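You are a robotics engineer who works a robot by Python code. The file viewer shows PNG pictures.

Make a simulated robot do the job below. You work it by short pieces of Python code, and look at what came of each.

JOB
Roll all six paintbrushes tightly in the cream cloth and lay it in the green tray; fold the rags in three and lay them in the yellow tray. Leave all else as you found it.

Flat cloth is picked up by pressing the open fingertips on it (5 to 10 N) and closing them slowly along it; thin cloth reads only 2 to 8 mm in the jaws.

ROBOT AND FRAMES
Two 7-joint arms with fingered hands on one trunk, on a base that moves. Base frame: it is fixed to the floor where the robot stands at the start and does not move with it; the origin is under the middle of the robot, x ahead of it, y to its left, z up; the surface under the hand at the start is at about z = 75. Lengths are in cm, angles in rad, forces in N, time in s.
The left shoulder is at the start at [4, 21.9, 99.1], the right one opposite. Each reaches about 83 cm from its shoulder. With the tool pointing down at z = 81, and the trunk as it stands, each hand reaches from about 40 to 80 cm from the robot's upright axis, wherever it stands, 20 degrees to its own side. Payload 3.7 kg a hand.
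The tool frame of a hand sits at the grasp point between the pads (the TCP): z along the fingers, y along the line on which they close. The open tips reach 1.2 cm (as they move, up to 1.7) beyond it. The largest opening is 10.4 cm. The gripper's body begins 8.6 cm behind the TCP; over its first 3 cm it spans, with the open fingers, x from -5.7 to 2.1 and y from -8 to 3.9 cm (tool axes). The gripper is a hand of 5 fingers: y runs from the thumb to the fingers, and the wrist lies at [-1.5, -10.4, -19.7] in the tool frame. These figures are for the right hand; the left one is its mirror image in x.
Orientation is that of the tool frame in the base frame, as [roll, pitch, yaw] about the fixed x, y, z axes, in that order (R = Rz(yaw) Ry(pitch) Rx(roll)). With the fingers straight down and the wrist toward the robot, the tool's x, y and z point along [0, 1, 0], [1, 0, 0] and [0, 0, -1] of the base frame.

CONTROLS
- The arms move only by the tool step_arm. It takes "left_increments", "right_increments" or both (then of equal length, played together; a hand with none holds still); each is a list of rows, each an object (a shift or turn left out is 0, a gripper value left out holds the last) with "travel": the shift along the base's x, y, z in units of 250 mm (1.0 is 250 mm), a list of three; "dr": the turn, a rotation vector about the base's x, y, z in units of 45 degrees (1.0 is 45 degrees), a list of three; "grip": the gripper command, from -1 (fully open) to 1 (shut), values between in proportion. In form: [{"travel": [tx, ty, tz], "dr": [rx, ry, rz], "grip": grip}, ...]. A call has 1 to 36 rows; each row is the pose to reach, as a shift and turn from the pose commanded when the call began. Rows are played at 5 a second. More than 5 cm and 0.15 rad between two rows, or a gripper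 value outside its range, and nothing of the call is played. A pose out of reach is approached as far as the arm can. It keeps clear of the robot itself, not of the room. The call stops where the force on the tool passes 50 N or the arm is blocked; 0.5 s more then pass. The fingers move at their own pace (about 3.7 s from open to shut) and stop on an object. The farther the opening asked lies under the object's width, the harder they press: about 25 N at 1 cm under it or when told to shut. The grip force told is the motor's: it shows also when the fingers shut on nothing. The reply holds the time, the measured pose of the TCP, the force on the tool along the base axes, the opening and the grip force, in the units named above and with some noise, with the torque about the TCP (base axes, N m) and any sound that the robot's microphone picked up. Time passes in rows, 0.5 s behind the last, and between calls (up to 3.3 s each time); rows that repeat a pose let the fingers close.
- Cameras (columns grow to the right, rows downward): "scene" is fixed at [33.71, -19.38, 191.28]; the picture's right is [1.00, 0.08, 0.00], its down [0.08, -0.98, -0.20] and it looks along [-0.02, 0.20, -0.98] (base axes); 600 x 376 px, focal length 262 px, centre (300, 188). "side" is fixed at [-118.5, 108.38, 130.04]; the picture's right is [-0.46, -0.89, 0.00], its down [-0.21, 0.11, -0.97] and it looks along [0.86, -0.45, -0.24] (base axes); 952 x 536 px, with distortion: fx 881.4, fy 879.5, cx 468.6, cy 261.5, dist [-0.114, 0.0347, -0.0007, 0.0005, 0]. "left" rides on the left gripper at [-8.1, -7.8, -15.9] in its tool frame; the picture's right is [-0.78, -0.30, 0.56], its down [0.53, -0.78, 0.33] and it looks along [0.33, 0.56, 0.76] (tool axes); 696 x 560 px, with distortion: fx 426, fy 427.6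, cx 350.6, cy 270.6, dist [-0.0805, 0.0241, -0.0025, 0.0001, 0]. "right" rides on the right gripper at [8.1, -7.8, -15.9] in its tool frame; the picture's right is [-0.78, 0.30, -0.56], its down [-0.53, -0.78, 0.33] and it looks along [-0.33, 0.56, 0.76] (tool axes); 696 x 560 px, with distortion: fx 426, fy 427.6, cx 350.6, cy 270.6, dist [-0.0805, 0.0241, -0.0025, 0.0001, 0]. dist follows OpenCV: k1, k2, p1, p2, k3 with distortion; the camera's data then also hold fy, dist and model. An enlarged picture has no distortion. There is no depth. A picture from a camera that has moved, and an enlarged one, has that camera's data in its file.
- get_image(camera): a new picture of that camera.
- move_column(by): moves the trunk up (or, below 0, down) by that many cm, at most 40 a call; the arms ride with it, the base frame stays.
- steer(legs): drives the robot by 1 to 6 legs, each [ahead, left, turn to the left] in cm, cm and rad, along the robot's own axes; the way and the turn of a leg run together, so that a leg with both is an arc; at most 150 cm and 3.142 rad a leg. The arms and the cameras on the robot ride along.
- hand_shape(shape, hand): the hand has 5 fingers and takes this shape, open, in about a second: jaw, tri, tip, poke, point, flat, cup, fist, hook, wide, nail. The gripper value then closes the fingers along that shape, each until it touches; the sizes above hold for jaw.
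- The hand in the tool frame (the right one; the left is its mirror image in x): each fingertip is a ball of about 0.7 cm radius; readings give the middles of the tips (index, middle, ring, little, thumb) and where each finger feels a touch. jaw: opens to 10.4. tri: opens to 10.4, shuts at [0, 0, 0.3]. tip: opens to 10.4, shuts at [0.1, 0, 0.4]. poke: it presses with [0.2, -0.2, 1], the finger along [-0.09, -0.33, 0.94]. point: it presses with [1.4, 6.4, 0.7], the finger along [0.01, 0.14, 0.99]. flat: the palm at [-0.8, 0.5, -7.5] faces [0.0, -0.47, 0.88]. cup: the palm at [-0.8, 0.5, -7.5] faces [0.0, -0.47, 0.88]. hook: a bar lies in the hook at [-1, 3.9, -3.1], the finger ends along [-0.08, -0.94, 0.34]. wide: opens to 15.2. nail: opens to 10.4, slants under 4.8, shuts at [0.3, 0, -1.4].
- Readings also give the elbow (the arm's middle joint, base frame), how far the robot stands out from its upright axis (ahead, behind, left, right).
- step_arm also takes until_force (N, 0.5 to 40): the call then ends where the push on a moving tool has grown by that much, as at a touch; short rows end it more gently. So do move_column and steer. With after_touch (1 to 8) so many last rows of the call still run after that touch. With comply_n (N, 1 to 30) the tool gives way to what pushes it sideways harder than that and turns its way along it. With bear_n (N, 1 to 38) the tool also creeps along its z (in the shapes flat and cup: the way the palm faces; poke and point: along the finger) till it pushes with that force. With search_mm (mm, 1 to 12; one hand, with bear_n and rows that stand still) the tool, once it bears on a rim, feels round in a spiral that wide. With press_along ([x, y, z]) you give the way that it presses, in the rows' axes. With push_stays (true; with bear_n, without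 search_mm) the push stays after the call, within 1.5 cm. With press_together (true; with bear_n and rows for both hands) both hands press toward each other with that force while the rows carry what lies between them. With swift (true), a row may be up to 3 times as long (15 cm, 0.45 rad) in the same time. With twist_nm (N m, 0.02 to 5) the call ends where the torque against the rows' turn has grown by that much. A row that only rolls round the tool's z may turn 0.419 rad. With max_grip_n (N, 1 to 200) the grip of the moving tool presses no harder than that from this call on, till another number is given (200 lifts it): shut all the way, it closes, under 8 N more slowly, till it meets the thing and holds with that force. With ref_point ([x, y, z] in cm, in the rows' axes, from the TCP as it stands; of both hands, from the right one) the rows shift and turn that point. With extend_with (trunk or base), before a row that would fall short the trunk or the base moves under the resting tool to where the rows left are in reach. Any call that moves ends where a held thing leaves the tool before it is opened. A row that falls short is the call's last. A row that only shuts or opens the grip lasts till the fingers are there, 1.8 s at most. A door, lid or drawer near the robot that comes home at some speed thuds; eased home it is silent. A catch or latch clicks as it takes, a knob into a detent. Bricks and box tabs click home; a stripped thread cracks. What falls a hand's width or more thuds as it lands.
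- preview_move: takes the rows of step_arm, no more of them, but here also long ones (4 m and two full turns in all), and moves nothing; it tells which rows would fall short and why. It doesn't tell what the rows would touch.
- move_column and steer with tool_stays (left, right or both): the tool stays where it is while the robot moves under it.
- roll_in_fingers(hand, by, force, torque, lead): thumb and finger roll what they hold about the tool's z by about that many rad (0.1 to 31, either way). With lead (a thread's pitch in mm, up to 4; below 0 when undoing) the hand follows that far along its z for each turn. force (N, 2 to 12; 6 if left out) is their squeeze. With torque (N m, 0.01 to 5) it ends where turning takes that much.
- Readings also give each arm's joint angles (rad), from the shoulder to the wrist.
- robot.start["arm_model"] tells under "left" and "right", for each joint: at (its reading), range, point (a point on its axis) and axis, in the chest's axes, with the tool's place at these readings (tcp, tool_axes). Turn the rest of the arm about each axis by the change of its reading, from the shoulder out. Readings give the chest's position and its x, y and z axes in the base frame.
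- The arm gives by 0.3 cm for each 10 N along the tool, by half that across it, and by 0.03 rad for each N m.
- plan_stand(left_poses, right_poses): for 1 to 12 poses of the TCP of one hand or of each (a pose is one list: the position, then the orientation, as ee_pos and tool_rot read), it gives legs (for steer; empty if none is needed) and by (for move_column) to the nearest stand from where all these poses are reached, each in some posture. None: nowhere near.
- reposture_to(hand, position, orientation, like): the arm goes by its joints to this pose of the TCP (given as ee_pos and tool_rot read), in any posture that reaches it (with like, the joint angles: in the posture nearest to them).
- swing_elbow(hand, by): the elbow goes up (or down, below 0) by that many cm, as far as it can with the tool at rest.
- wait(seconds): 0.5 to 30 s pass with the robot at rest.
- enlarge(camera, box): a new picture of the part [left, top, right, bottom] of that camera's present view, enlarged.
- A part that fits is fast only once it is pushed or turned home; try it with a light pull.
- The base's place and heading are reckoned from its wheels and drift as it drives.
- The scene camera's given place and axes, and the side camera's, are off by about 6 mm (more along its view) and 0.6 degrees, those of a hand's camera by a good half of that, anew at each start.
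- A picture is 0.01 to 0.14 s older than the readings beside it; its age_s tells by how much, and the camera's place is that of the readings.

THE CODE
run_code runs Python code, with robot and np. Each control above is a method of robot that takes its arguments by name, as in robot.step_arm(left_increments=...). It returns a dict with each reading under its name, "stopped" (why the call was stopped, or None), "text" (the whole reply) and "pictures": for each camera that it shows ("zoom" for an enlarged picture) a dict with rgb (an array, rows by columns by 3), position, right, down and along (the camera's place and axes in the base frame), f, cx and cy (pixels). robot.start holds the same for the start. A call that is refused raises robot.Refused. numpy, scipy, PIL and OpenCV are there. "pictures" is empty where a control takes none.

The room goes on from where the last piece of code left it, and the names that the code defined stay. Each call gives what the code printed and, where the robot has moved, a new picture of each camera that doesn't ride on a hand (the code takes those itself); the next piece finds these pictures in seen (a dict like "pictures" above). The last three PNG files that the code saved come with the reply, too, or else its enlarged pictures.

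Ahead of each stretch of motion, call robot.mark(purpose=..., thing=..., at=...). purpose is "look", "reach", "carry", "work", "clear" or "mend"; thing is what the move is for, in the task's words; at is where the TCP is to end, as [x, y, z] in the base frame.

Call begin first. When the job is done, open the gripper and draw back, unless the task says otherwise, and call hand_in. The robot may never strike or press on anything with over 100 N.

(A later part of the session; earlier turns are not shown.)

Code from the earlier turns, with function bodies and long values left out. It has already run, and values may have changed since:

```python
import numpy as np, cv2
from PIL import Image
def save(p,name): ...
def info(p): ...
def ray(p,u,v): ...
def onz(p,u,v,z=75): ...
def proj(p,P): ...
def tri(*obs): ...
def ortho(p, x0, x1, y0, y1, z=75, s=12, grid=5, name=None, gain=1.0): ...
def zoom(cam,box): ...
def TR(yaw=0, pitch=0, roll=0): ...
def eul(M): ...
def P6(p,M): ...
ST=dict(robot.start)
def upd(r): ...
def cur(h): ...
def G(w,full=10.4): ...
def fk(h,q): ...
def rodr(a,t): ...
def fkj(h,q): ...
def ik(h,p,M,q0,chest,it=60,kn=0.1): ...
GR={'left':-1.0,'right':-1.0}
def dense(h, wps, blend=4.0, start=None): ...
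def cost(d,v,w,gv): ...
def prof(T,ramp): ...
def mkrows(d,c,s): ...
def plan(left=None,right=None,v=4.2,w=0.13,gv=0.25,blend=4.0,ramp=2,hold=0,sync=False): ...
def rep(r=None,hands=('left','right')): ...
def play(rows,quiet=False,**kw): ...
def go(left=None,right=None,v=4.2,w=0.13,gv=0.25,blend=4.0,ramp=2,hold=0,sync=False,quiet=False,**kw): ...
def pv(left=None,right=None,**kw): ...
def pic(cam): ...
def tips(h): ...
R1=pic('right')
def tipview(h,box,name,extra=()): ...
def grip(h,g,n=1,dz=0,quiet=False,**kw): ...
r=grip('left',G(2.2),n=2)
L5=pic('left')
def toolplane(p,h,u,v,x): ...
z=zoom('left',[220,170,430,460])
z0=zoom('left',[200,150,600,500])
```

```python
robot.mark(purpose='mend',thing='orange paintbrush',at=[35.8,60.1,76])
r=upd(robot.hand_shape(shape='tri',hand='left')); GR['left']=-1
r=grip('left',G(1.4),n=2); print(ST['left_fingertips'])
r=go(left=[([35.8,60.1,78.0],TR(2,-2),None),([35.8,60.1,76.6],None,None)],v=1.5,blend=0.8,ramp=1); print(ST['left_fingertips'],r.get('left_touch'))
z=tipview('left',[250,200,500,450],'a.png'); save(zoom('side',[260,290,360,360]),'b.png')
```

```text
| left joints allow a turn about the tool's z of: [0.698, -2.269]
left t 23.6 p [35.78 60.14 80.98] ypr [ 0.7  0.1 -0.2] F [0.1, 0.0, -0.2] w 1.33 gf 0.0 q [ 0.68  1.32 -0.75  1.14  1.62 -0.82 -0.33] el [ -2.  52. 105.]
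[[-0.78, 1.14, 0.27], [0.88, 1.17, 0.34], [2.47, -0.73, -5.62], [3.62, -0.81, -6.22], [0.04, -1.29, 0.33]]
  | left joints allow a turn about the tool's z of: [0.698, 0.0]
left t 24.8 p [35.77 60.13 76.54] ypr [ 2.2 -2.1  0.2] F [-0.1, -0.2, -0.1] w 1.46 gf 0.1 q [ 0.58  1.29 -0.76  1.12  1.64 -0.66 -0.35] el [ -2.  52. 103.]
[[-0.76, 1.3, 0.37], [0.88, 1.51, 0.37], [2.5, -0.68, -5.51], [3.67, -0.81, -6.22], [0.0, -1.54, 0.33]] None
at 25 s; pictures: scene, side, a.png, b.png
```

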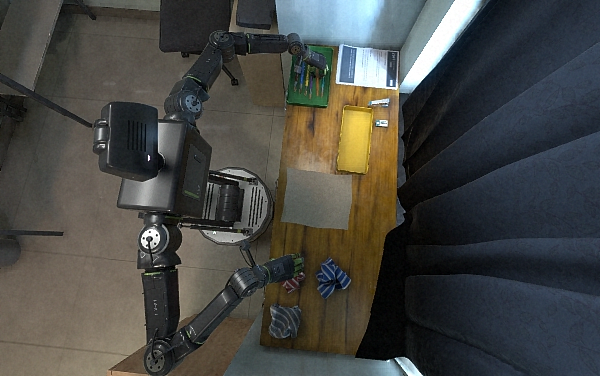

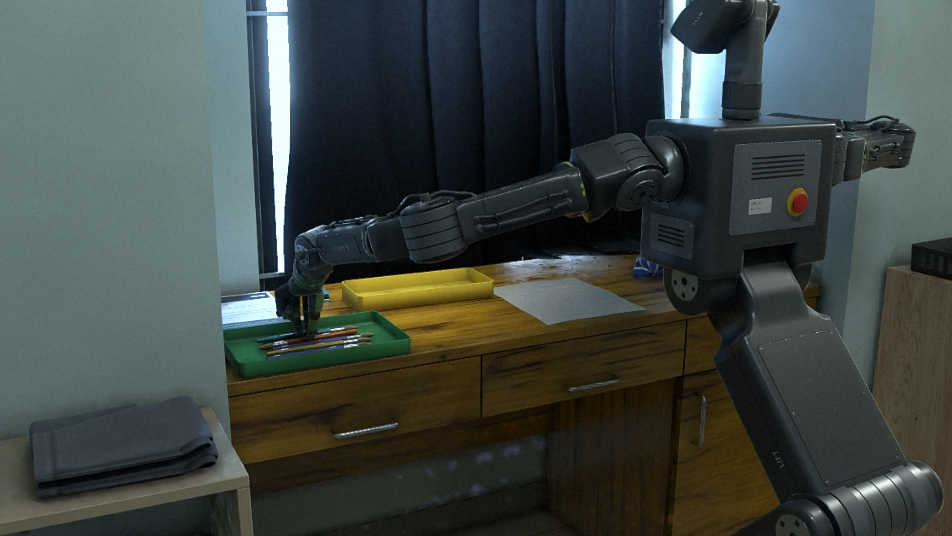

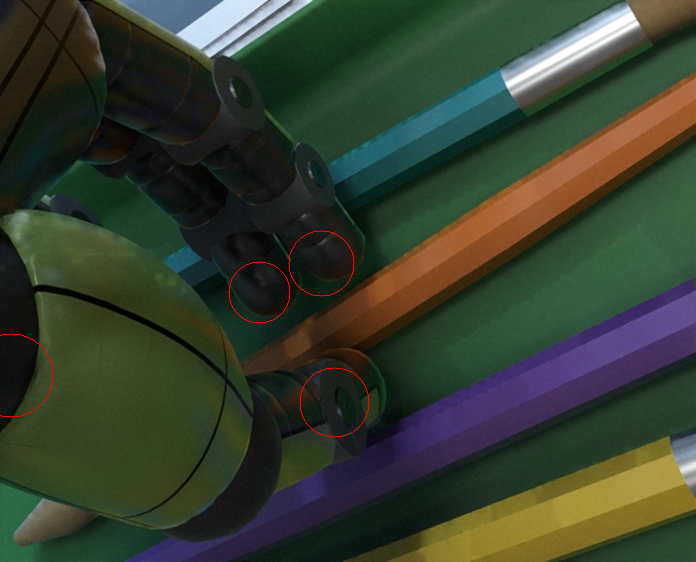

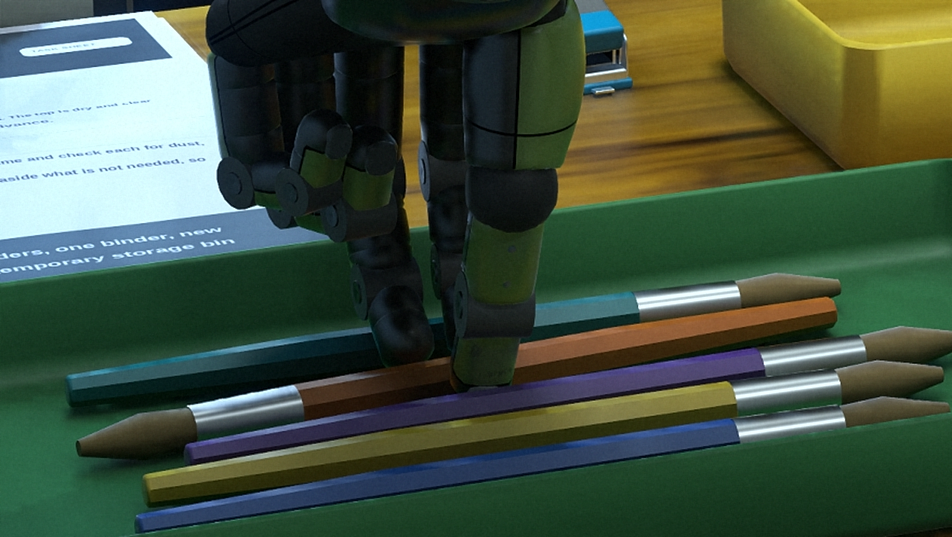

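```python
r=grip('left',GR['left'],n=6,bear_n=4); print(ST['left_fingertips'],r.get('left_touch'), r.get('left_moment'))
```

```text
| left joints allow a turn about the tool's z of: [0.698, 0.0]
left t 26.1 p [35.81 60.06 76.26] ypr [ 2.2 -2.1  0.2] F [-1.0, -0.2, 4.2] w 1.48 gf 0.2 q [ 0.58  1.28 -0.76  1.11  1.64 -0.66 -0.35] el [ -2.  52. 103.]
[[-0.76, 1.3, 0.37], [0.92, 1.43, 0.37], [2.5, -0.68, -5.51], [3.67, -0.81, -6.22], [0.0, -1.54, 0.33]] [None, None, None, None, [-0.41, -1.75, 1.25]] [-0.03, 0.09, -0.01]
at 26 s; pictures: scene, side
```

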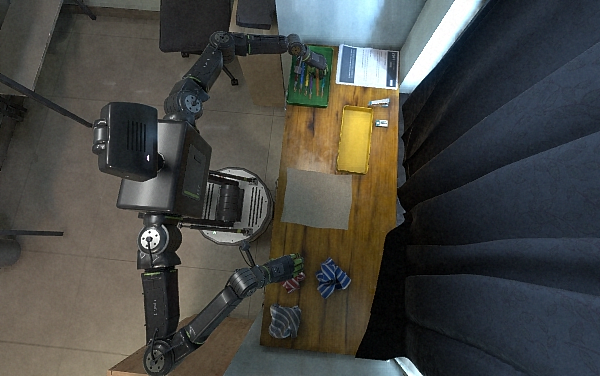

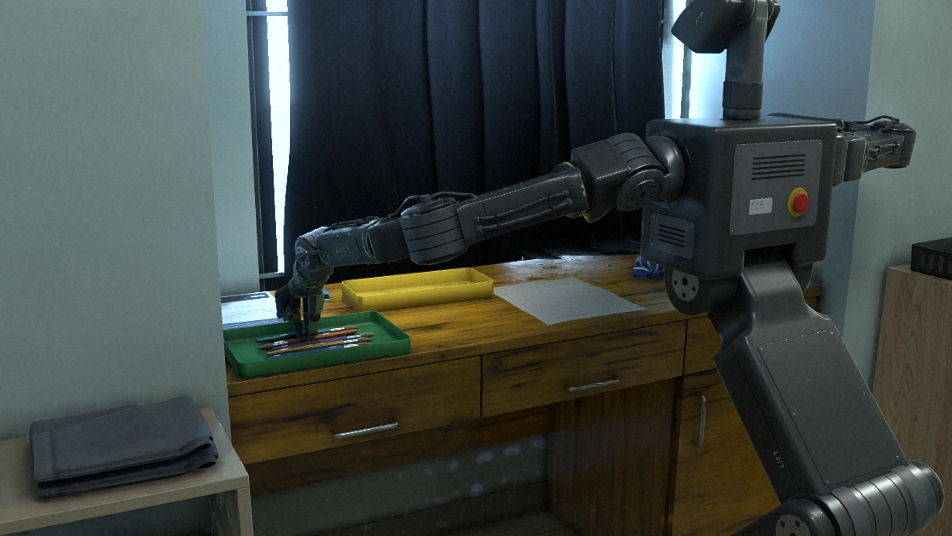

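```python
r=grip('left',1.0,n=8,bear_n=5,max_grip_n=4); print(ST['left_fingertips'],r.get('left_touch'), r.get('left_moment'))
z=tipview('left',[250,200,500,450],'a.png')
```

```text
| left joints allow a turn about the tool's z of: [0.698, 0.0]
left t 28.3 p [35.81 60.05 76.3 ] ypr [ 2.2 -2.3  0.3] F [-0.4, 0.0, 5.1] w 0.49 gf 4.4 q [ 0.57  1.28 -0.76  1.11  1.64 -0.66 -0.35] el [ -2.  52. 103.]
[[-0.8, 0.87, 0.41], [0.81, 0.86, 0.41], [2.51, -0.65, -6.2], [3.56, -0.68, -6.66], [-0.01, -1.32, 0.3]] [[-0.88, 0.4, 0.54], [0.86, 0.32, 0.48], None, None, [-0.22, -1.0, 0.71]] [0.02, 0.03, 0.02]
at 28 s; pictures: scene, side, a.png
```

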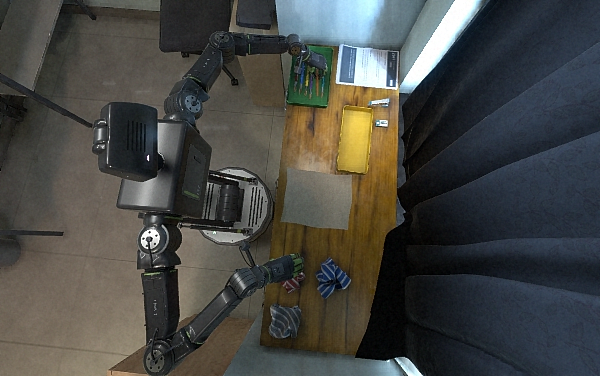

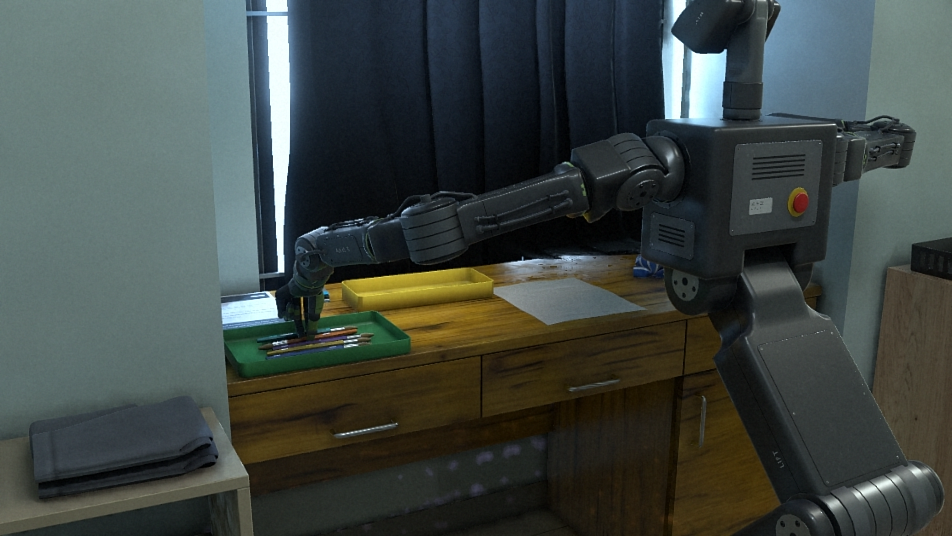

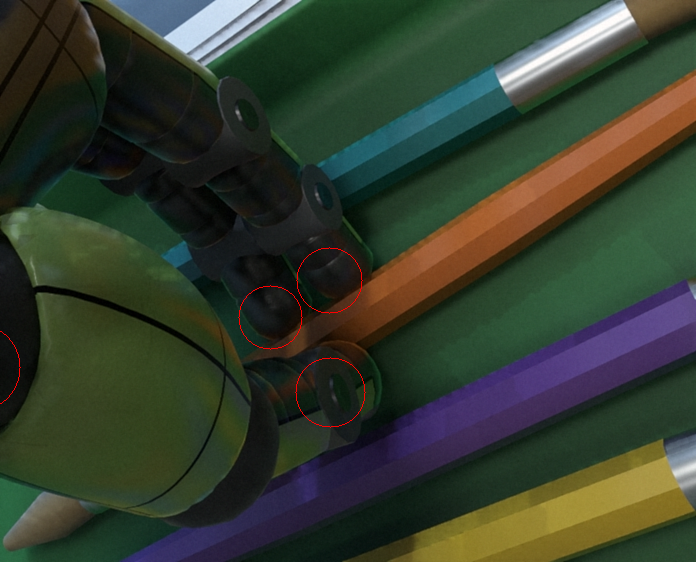

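```python
robot.mark(purpose='carry',thing='orange paintbrush',at=[37,0,76.3])
r=go(left=[([35.8,60.05,80.5],None,None)],v=0.9,ramp=1); print(ST['left_fingertips'],r.get('left_touch'))
z=tipview('left',[150,100,650,520],'a.png'); save(zoom('side',[240,280,400,380]),'b.png')
```

```text
| left joints allow a turn about the tool's z of: [0.698, -2.443]
left t 29.8 p [35.77 60.07 80.23] ypr [ 2.1 -2.1  0.3] F [-0.2, -0.2, 0.1] w 0.47 gf 3.5 q [ 0.61  1.34 -0.74  1.18  1.62 -0.73 -0.29] el [ -3.  52. 105.]
[[-0.8, 0.87, 0.41], [0.81, 0.86, 0.41], [2.51, -0.65, -6.2], [3.56, -0.68, -6.66], [-0.01, -1.32, 0.3]] [[-0.8, 0.39, 0.62], [0.78, 0.45, 0.65], None, None, [-0.03, -0.7, 0.52]]
at 30 s; pictures: scene, side, a.png, b.png
```

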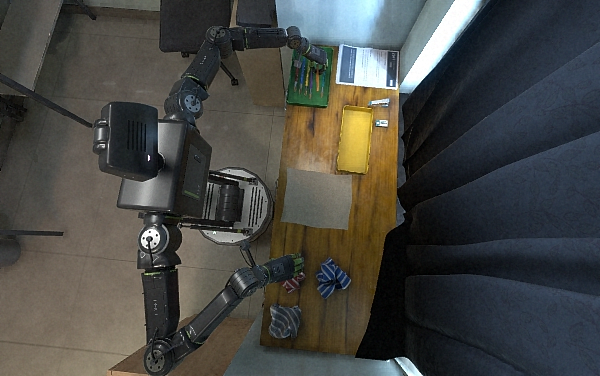

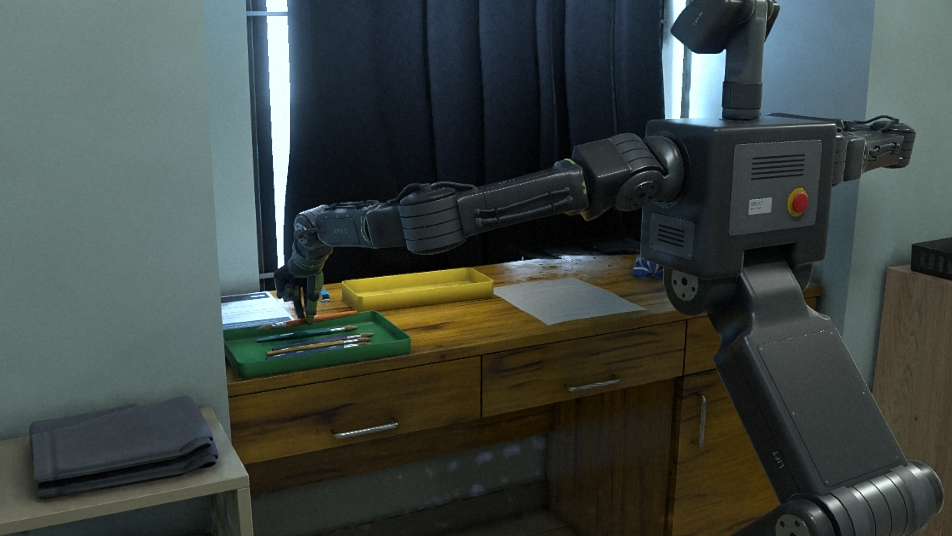

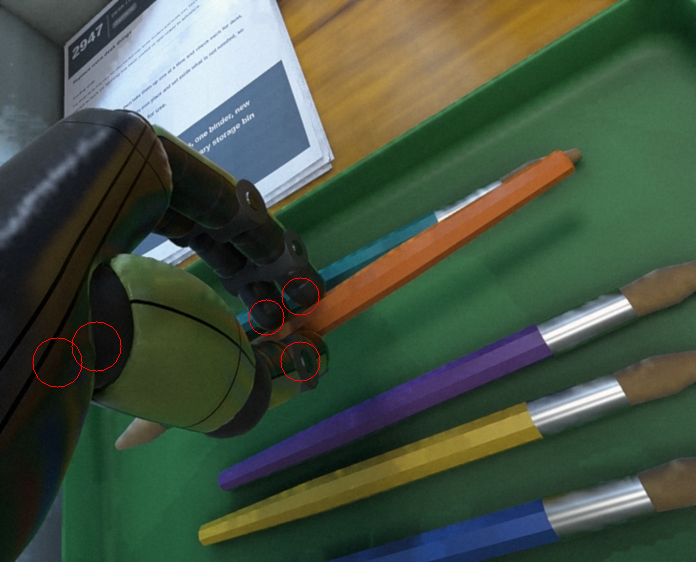

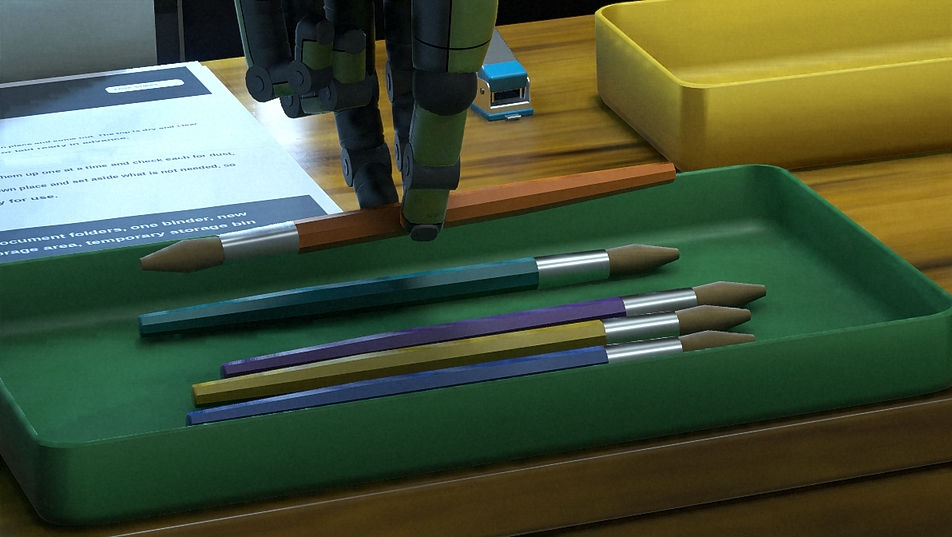

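```python
def toolz(p,h,u,v,zz=0.7):
    o,d=ray(p,u,v); P,M=cur(h); o=M.T@(o-P); d=M.T@d; return (o+d*(zz-o[2])/d[2]).round(2)
print(toolz(z,'left',565,162),toolz(z,'left',116,445),toolz(z,'left',330,312))
zc=zoom('scene',[260,160,375,235]); 
a=ortho(zc,18,62,-20,20,z=74.9,s=16,grid=5,gain=1.3); b=ortho(R1,18,62,-20,20,z=74.9,s=16,grid=5,gain=1.3)
Image.fromarray(np.hstack([a,b])).save('b.png')
pv(left=[([36,45,83],TR(2,-2),None),([37.5,6,81],None,None),([37.5,0,78],None,None)])
```

```text
[-10.42   0.16   0.7 ] [ 9.69 -0.34  0.7 ] [-1.54 -0.12  0.7 ]
17 rows: every row is in reach
left fingertips at the last pose, as now bent (base frame): [[38.5, -0.7, 77.6], [38.4, 0.9, 77.6], [36.6, 2.5, 84.1], [36.5, 3.6, 84.6], [36.2, 0.0, 77.6]]
at 30 s; pictures: scene, side, b.png
```

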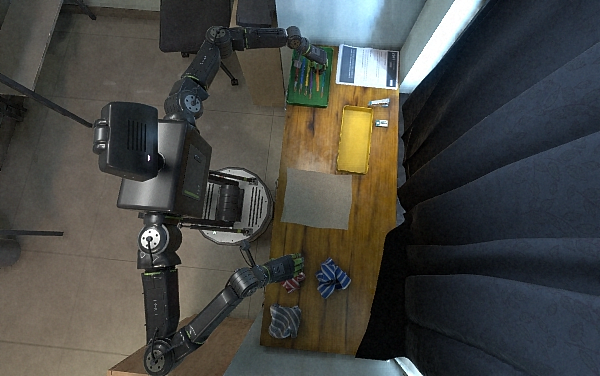

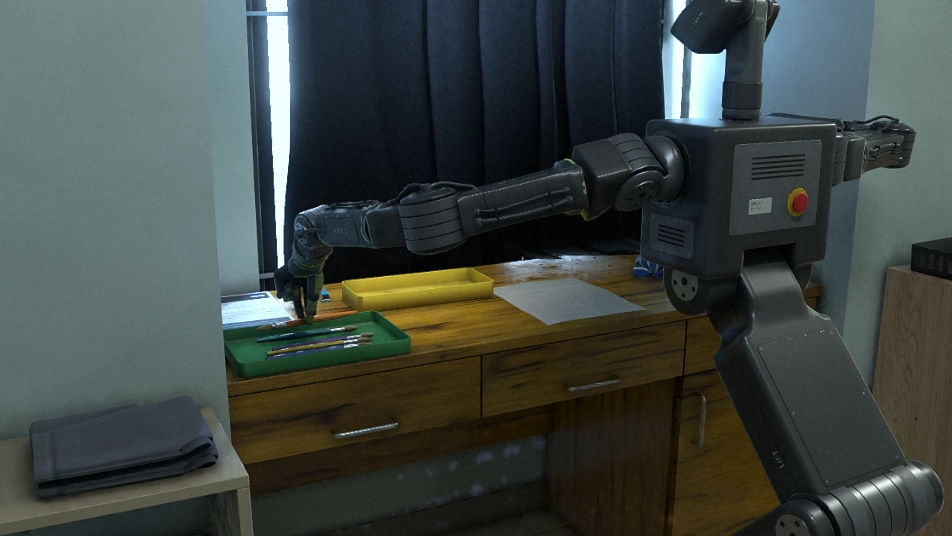

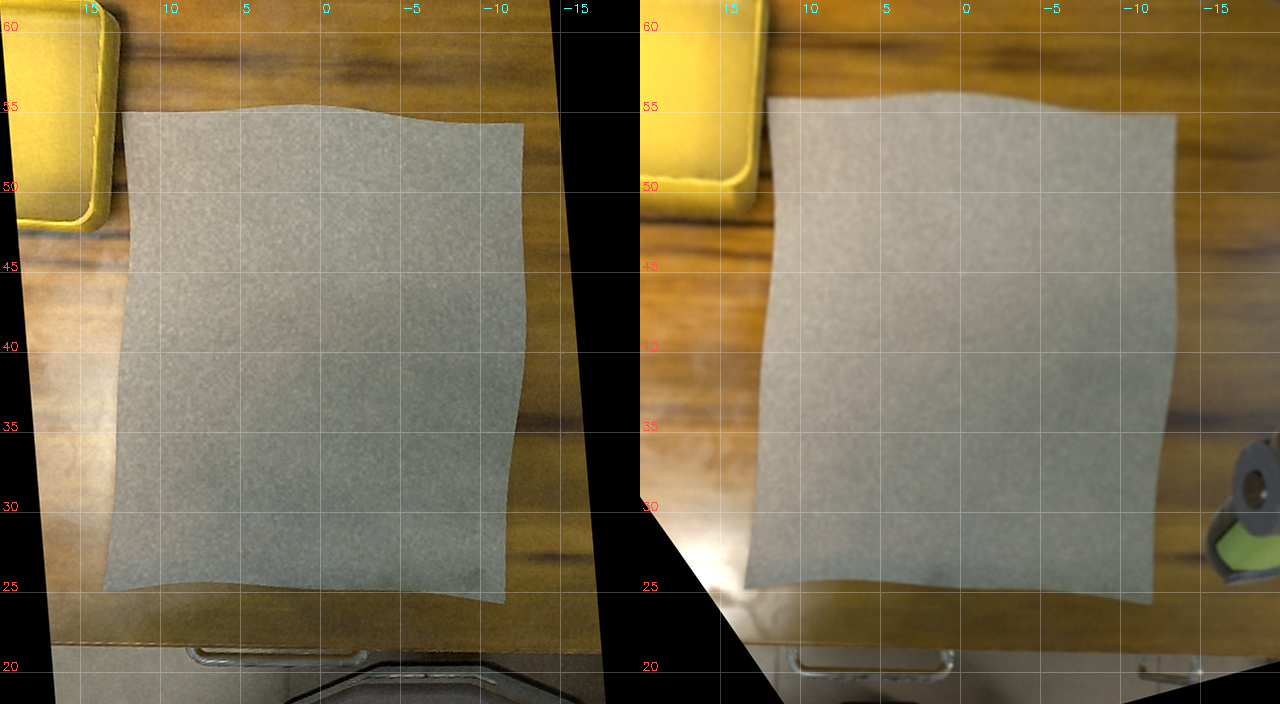

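```python
robot.mark(purpose='carry',thing='orange paintbrush',at=[38.4,0.2,76.3])
r=go(left=[([36,50,83],None,None),([38.4,4,81],TR(-3.7,-2),None),([38.4,0.2,77.3],None,None)],blend=4)
r=go(left=[([38.4,0.2,75.8],None,None)],v=0.5,ramp=1,until_force=1.5); print(r.get('left_touch'))
L6=pic('left'); ortho(L6,22,58,-18,18,z=75.3,s=18,grid=5,name='c.png',gain=1.3); save(zoom('side',[490,250,650,340]),'b.png')
```

```text
STOPPED: stopped in row 7 (left hand): the held thing left the tool; the commanded pose is now the measured one
  | left joints allow a turn about the tool's z of: [3.142, -2.618]
  | stopped in row 7 (left hand): the held thing left the tool; the commanded pose is now the measured one
left t 31.5 p [36.67 38.66 82.51] ypr [ 1.2 -2.2  0.2] F [-0.2, 0.1, 0.0] w 0.0 gf 3.3 q [ 0.65  1.26 -0.77  1.85  0.92 -0.96  0.63] el [ -1.  52. 103.]
STOPPED: stopped in row 20 (left hand): the force on the tool changed by as much as was asked; the commanded pose now lies on the row's line, as far along as the tool got
  | left joints allow a turn about the tool's z of: [2.618, -1.047]
  | stopped in row 20 (left hand): the force on the tool changed by as much as was asked; the commanded pose now lies on the row's line, as far along as the tool got
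left t 49.1 p [38.32  2.   76.04] ypr [ 1.1 -2.2  0.1] F [0.2, -0.1, 1.5] w 0.0 gf 4.1 q [ 0.79  0.28 -1.09  1.69  0.22 -1.5   1.1 ] el [13. 29. 90.]
None
at 49 s; pictures: scene, side, c.png, b.png
```

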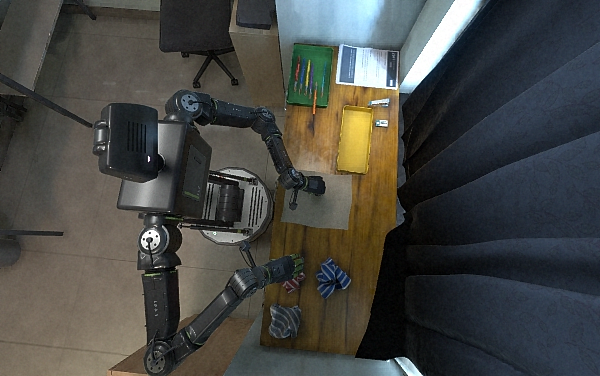

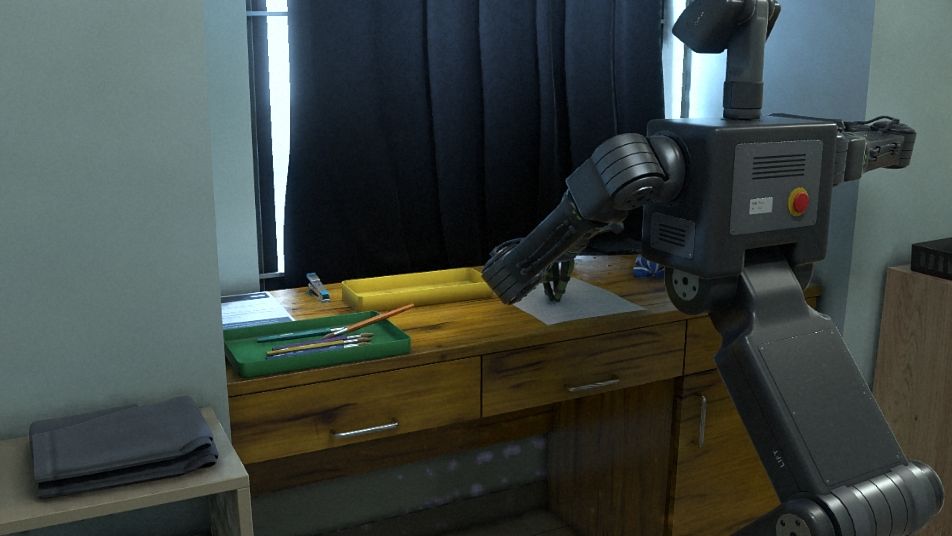

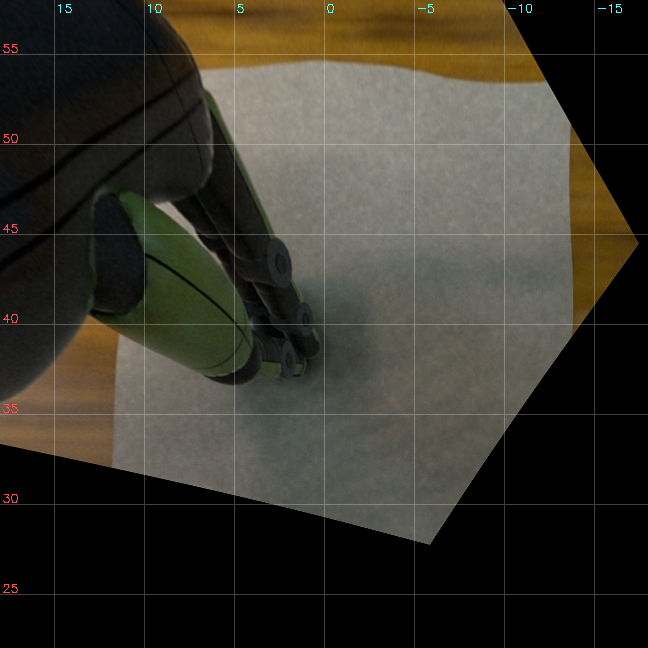

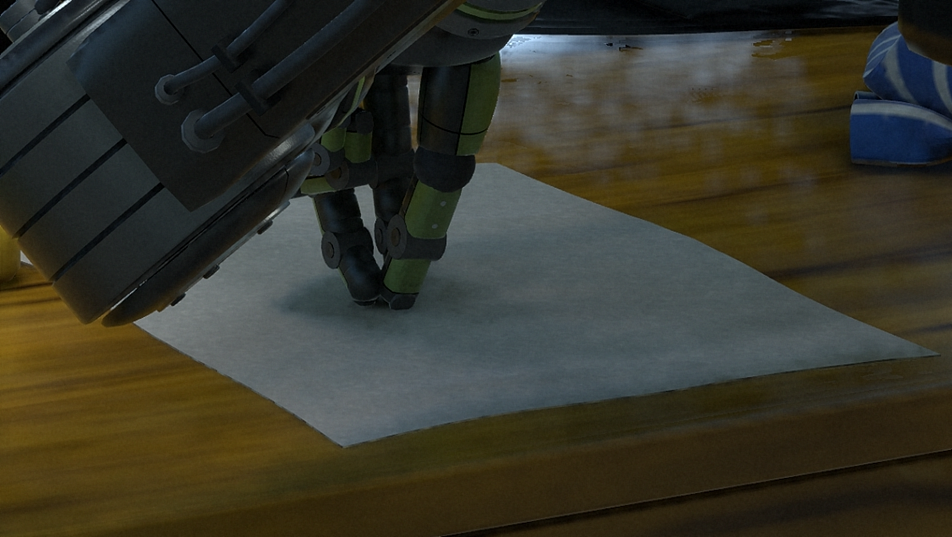

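```python
class Halt(Exception): pass
def must(r):
    if r.get('stopped'): raise Halt(r['stopped'])
    return r
za=zoom('scene',[270,50,370,125]); zs=zoom('side',[250,280,430,382]); save(za,'a.png'); save(zs,'b.png')
zc=zoom('scene',[260,160,375,235]); ortho(zc,18,62,-20,20,z=74.9,s=12,grid=5,gain=1.3,name='c.png')
```

```text
at 49 s; pictures: a.png, b.png, c.png
```

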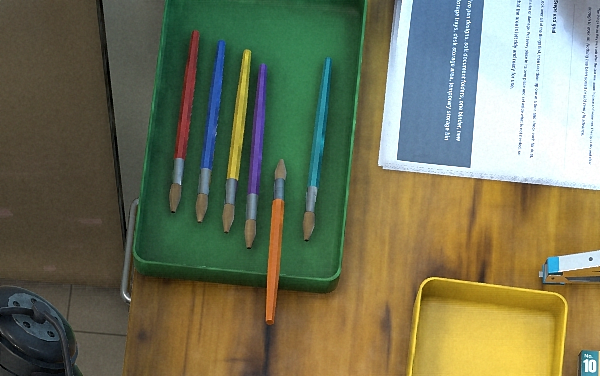

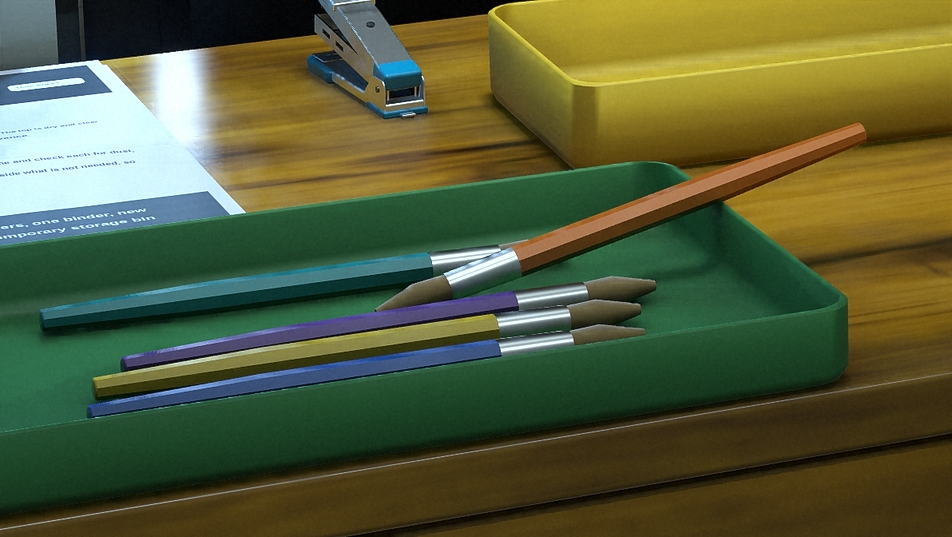

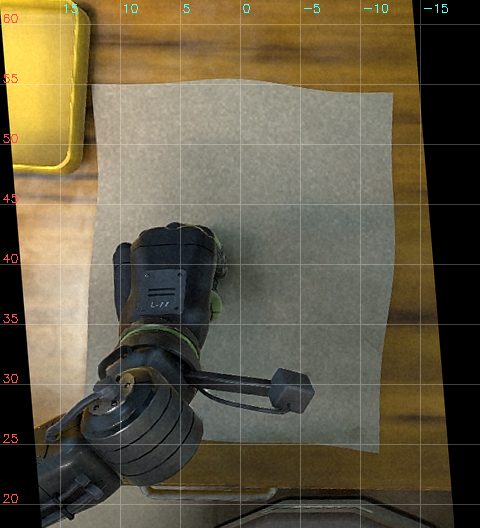

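```python
for nm,a,b in [('or end',(270,322),(860,131)),('or tip',(281,159),(378,308)),('or ferr',(278,200),(520,260)),('teal end',(328,59),(42,321)),('yel end',(247,51),(95,388)),('yel tip',(227,232),(641,309)),('pur tip',(249,247),(655,285))]:
    print(nm,tri((za,*a),(zs,*b)))
```

```text
or end (array([35.98527912, 39.8283956 , 78.79238636]), [0.85, 0.85])
or tip (array([35.83789186, 59.42612338, 74.74289796]), [0.76, 0.76])
or ferr (array([35.77836841, 54.03774421, 75.87645854]), [0.62, 0.62])
teal end (array([39.74781752, 70.89432049, 74.85401056]), [0.72, 0.72])
yel end (array([31.55522791, 71.09052788, 74.95514569]), [0.73, 0.73])
yel tip (array([31.12370399, 50.9494718 , 74.8517847 ]), [0.74, 0.74])
pur tip (array([33.38867433, 49.50720417, 74.87164879]), [0.74, 0.74])
at 49 s; pictures: none, as the robot has not moved
```

```python
robot.mark(purpose='mend',thing='orange paintbrush',at=[35.3,48.0,77.15])
Mo=TR(0.4,0,-11.7)
must(go(left=[([38,4,83],None,G(1.0)),([35.5,42,84],Mo,G(2.0)),([35.3,48.5,80.5],None,None)],blend=5))
L7=pic('left'); a=ortho(L7,26,46,34,64,z=77.4,s=25,grid=2,name='c.png'); z=tipview('left',[150,100,696,540],'a.png',extra=[(35.4,38.2,79.45),(35.25,57.8,75.4),(35.3,48,77.4)])
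```

```text
| left joints allow a turn about the tool's z of: [1.222, -2.793]
left t 52.9 p [35.25 48.62 80.51] ypr [  0.5  -0.  -11.5] F [-0.1, -0.4, 0.3] w 1.94 gf 0.0 q [ 0.37  1.32 -0.48  1.47  1.55 -0.8   0.  ] el [ -4.  52. 104.]
at 53 s; pictures: scene, side, c.png, a.png
```

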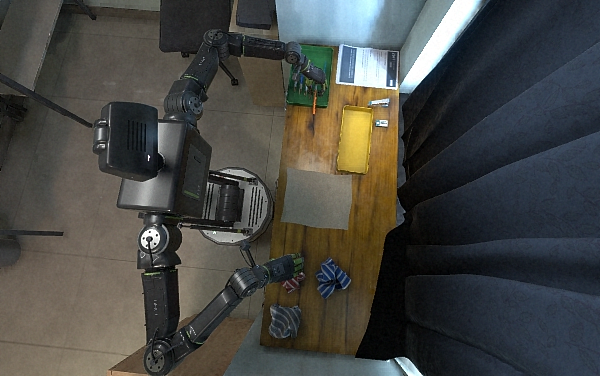

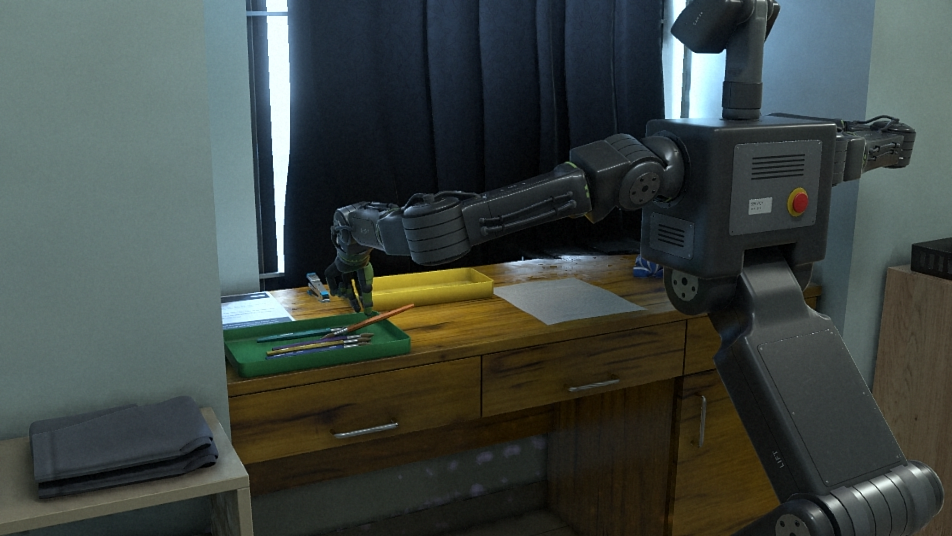

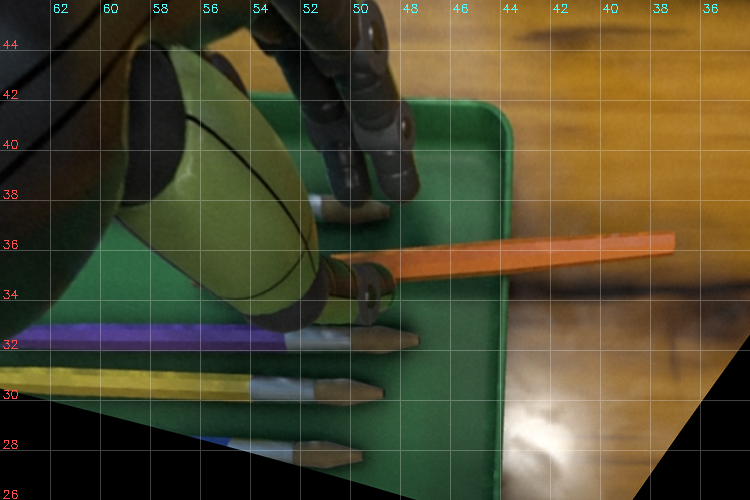

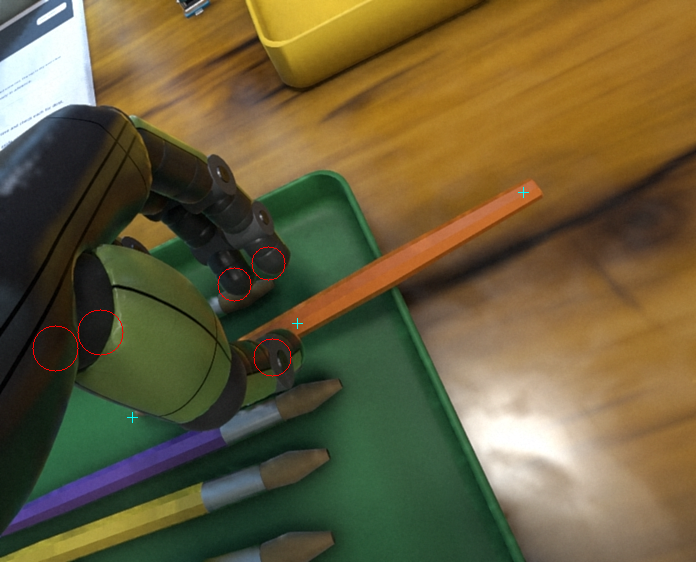

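```python
must(go(left=[([35.25,47.85,77.2],None,None)],v=1.5,ramp=1,quiet=True))
r=grip('left',1.0,n=3,max_grip_n=6); print(ST['left_fingertips'],r.get('left_touch'))
robot.mark(purpose='carry',thing='orange paintbrush',at=[38.4,-0.7,76.3])
r=must(go(left=[([35.25,47.85,79.5],None,None),([35.5,45,82.5],TR(0,0,0),None)],v=2,ramp=1)); print(ST['left_fingertips'],r.get('left_touch'))
z=tipview('left',[150,100,650,520],'a.png')
```

```text
| left joints allow a turn about the tool's z of: [1.222, -2.793]
left t 57.0 p [35.29 47.71 77.15] ypr [  0.6  -0.  -11.5] F [0.0, 0.1, 0.0] w 0.0 gf 6.1 q [ 0.35  1.27 -0.51  1.45  1.51 -0.74  0.  ] el [ -4.  52. 102.]
[[-0.85, 0.41, 0.41], [0.83, 0.29, 0.36], [2.48, -0.48, -6.54], [3.69, -0.52, -7.06], [0.02, -0.49, 0.21]] [[-0.81, 0.52, -1.42], None, None, None, None]
  | left joints allow a turn about the tool's z of: [2.094, -2.967]
left t 58.5 p [35.47 45.   82.54] ypr [ 0.  -0.  -0.3] F [-0.2, 0.1, 0.0] w 0.0 gf 6.1 q [ 0.45  1.32 -0.54  1.71  1.14 -0.91  0.34] el [ -4.  52. 104.]
[[-0.85, 0.41, 0.41], [0.83, 0.29, 0.36], [2.48, -0.48, -6.54], [3.69, -0.52, -7.06], [0.02, -0.49, 0.21]] [[-0.74, 0.53, -1.43], None, None, None, None]
at 58 s; pictures: scene, side, a.png
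```

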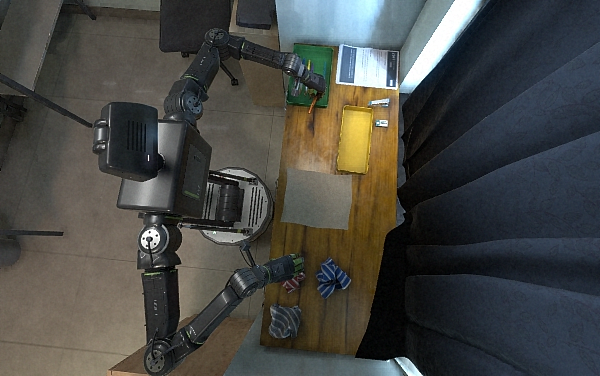

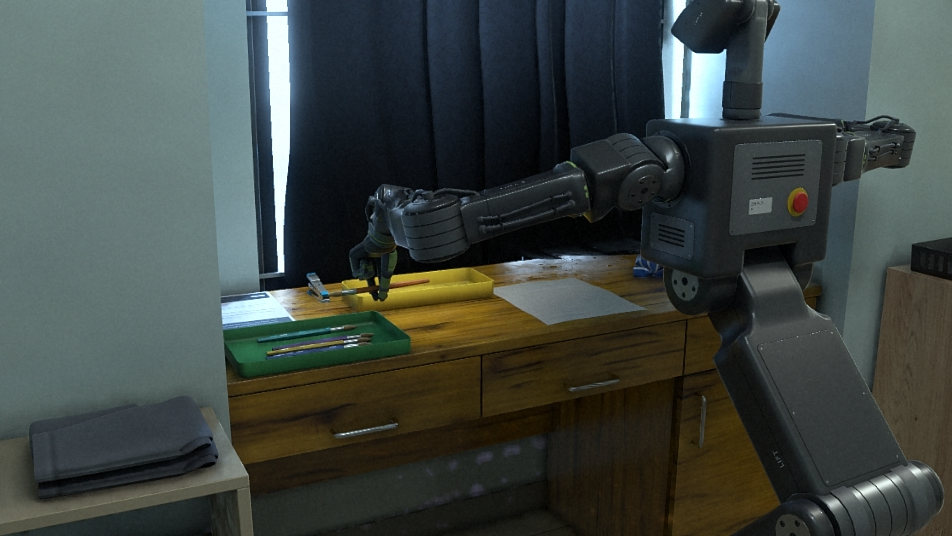

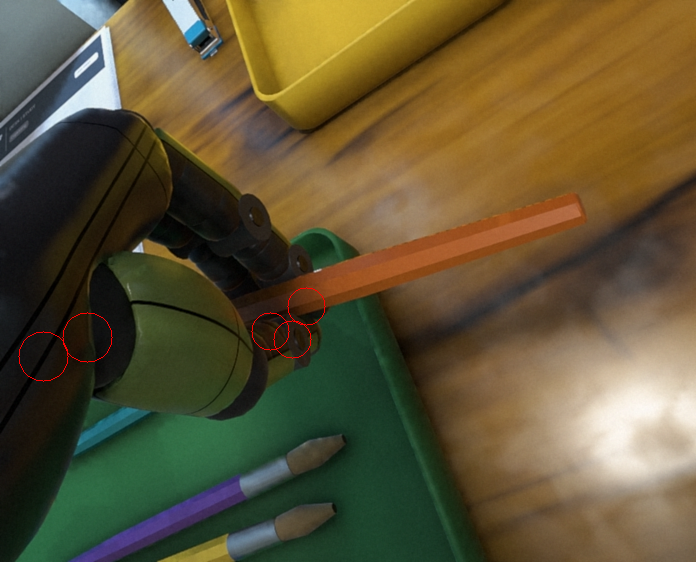

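```python
za=zoom('scene',[270,60,370,130]); zs=zoom('side',[310,250,450,329]); save(za,'b.png'); save(zs,'c.png')
print(toolz(z,'left',580,208,-1.6),toolz(z,'left',300,295,-1.6))
```

```text
[-9.67 -2.22 -1.6 ] [-1.67 -0.14 -1.6 ]
at 58 s; pictures: b.png, c.png
```

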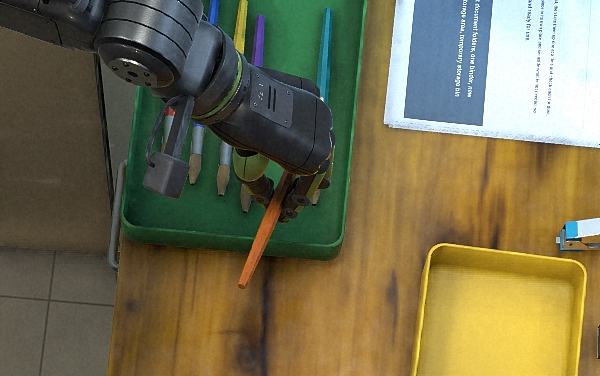

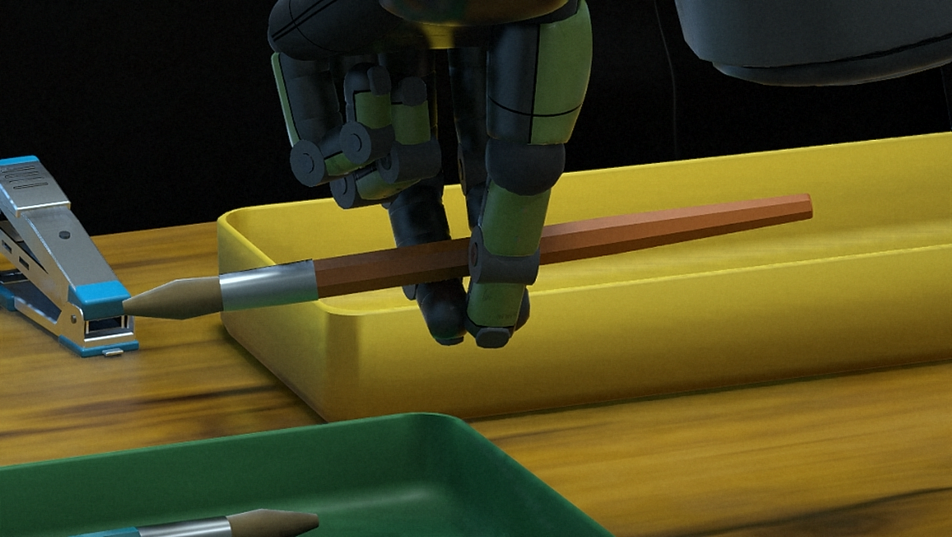

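```python
print(tri((za,242,286),(zs,811,206))[0]+[-0.55,-1.6,0.65])
must(go(left=[([38.4,3,81],TR(3,0,0),None),([38.4,-0.7,79],None,None),([38.4,-0.7,76.4],None,None)],v=3.5,blend=3))
r=grip('left',G(0.6),n=2); print(ST['left_fingertips'],r.get('left_touch'))
z=tipview('left',[150,100,650,520],'a.png'); print(toolz(z,'left',580,208,-1.6))
zc=zoom('scene',[260,160,375,235]); ortho(zc,18,62,-20,20,z=76.5,s=12,grid=5,gain=1.3,name='c.png'); save(zoom('side',[490,250,650,340]),'b.png')
```

```text
[33.14930407 35.6771472  84.83628764]
  | left joints allow a turn about the tool's z of: [2.443, -0.873]
left t 62.6 p [38.44 -0.74 76.37] ypr [3.1 0.1 0.3] F [-0.2, -0.2, 0.3] w 0.0 gf 5.3 q [ 0.8   0.17 -1.07  1.6   0.2  -1.56  1.1 ] el [14. 26. 90.]
  | left joints allow a turn about the tool's z of: [2.443, -0.873]
left t 64.0 p [38.44 -0.73 76.37] ypr [3.1 0.1 0.3] F [-0.1, -0.1, 0.2] w 0.61 gf 0.0 q [ 0.8   0.17 -1.07  1.6   0.2  -1.56  1.1 ] el [14. 26. 90.]
[[-0.9, 1.03, 0.42], [0.85, 1.0, 0.3], [2.47, -0.61, -6.36], [3.71, -0.74, -6.92], [0.0, -0.9, 0.17]] None
[-9.69 -2.22 -1.6 ]
at 64 s; pictures: scene, side, a.png, c.png, b.png
```

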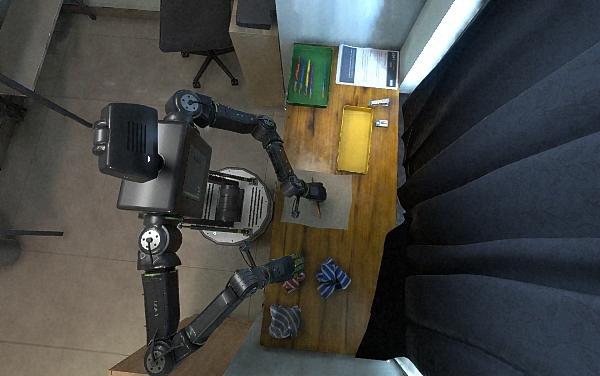

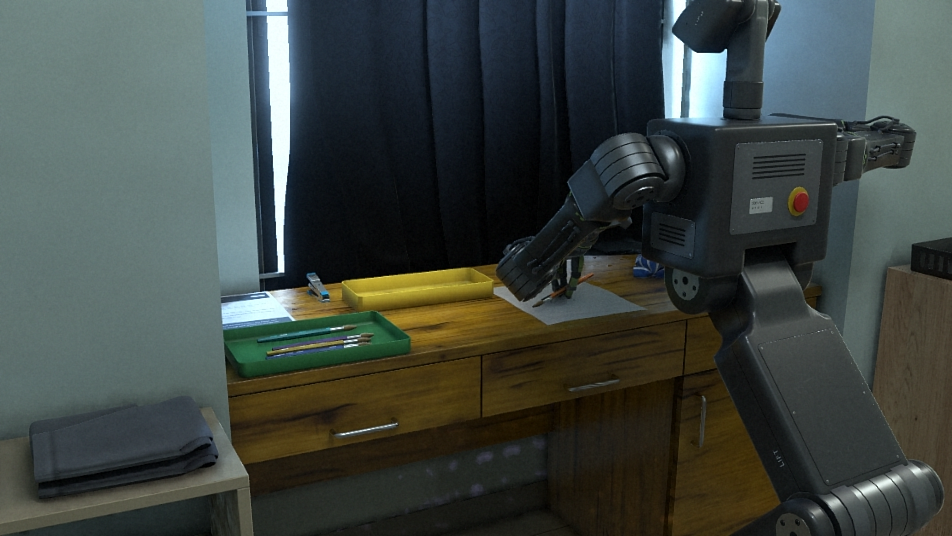

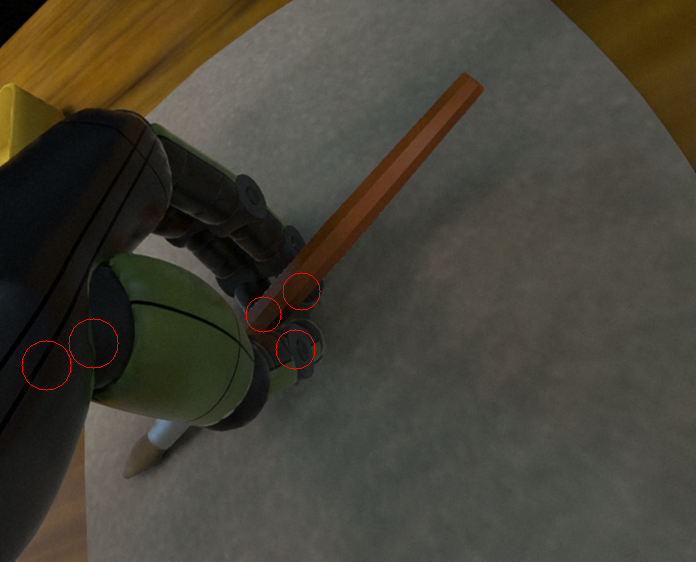

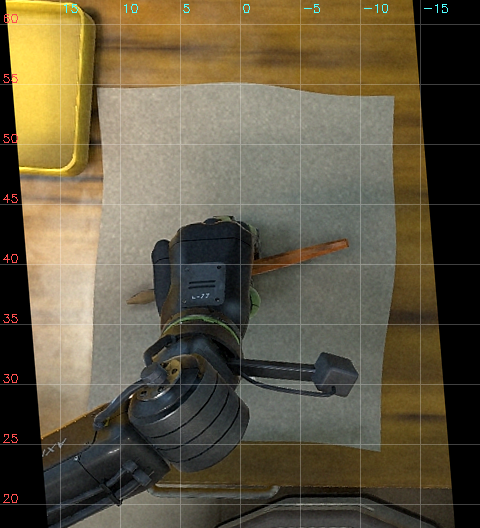

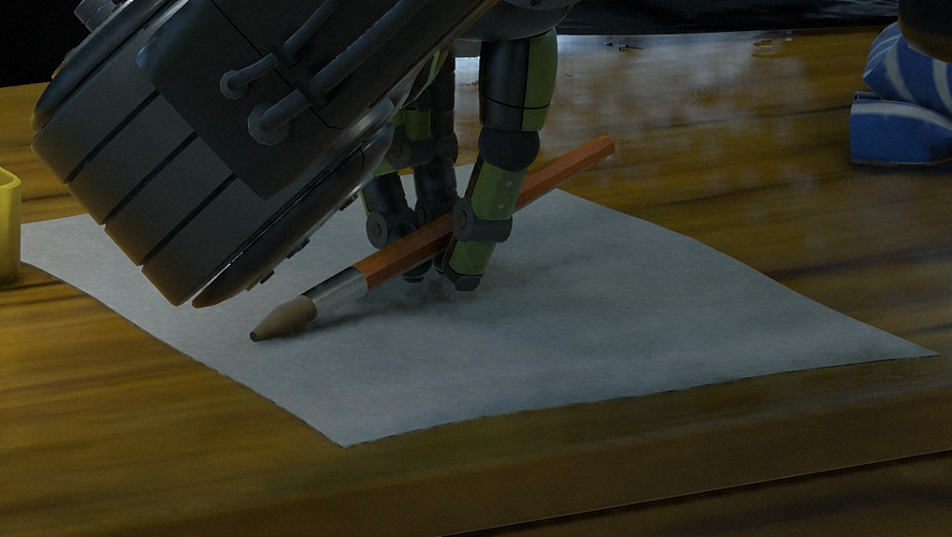

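```python
must(go(left=[([36.6,-0.7,76.3],TR(-2.3,0,0),G(0.9))],v=0.8,w=0.04,ramp=1,quiet=True))
r=grip('left',G(1.6),n=1); print(ST['left_fingertips'],r.get('left_touch'))
L8=pic('left'); a=ortho(L8,26,48,-16,16,z=75.4,s=20,grid=2,gain=1.3)
zc=zoom('scene',[270,165,360,230]); b=ortho(zc,26,48,-16,16,z=75.4,s=20,grid=2,gain=1.3); Image.fromarray(np.hstack([a,b])).save('c.png')
```

```text
| left joints allow a turn about the tool's z of: [2.618, -0.873]
left t 66.4 p [36.61 -0.67 76.38] ypr [-2.3  0.1  0.1] F [0.1, -0.3, 0.3] w 1.51 gf 0.1 q [ 0.78  0.22 -1.08  1.69  0.23 -1.54  1.05] el [14. 27. 90.]
[[-1.0, 1.59, 0.43], [0.9, 1.48, 0.27], [2.44, -0.64, -5.79], [3.62, -0.95, -6.3], [0.12, -1.63, 0.33]] None
at 66 s; pictures: scene, side, c.png
```

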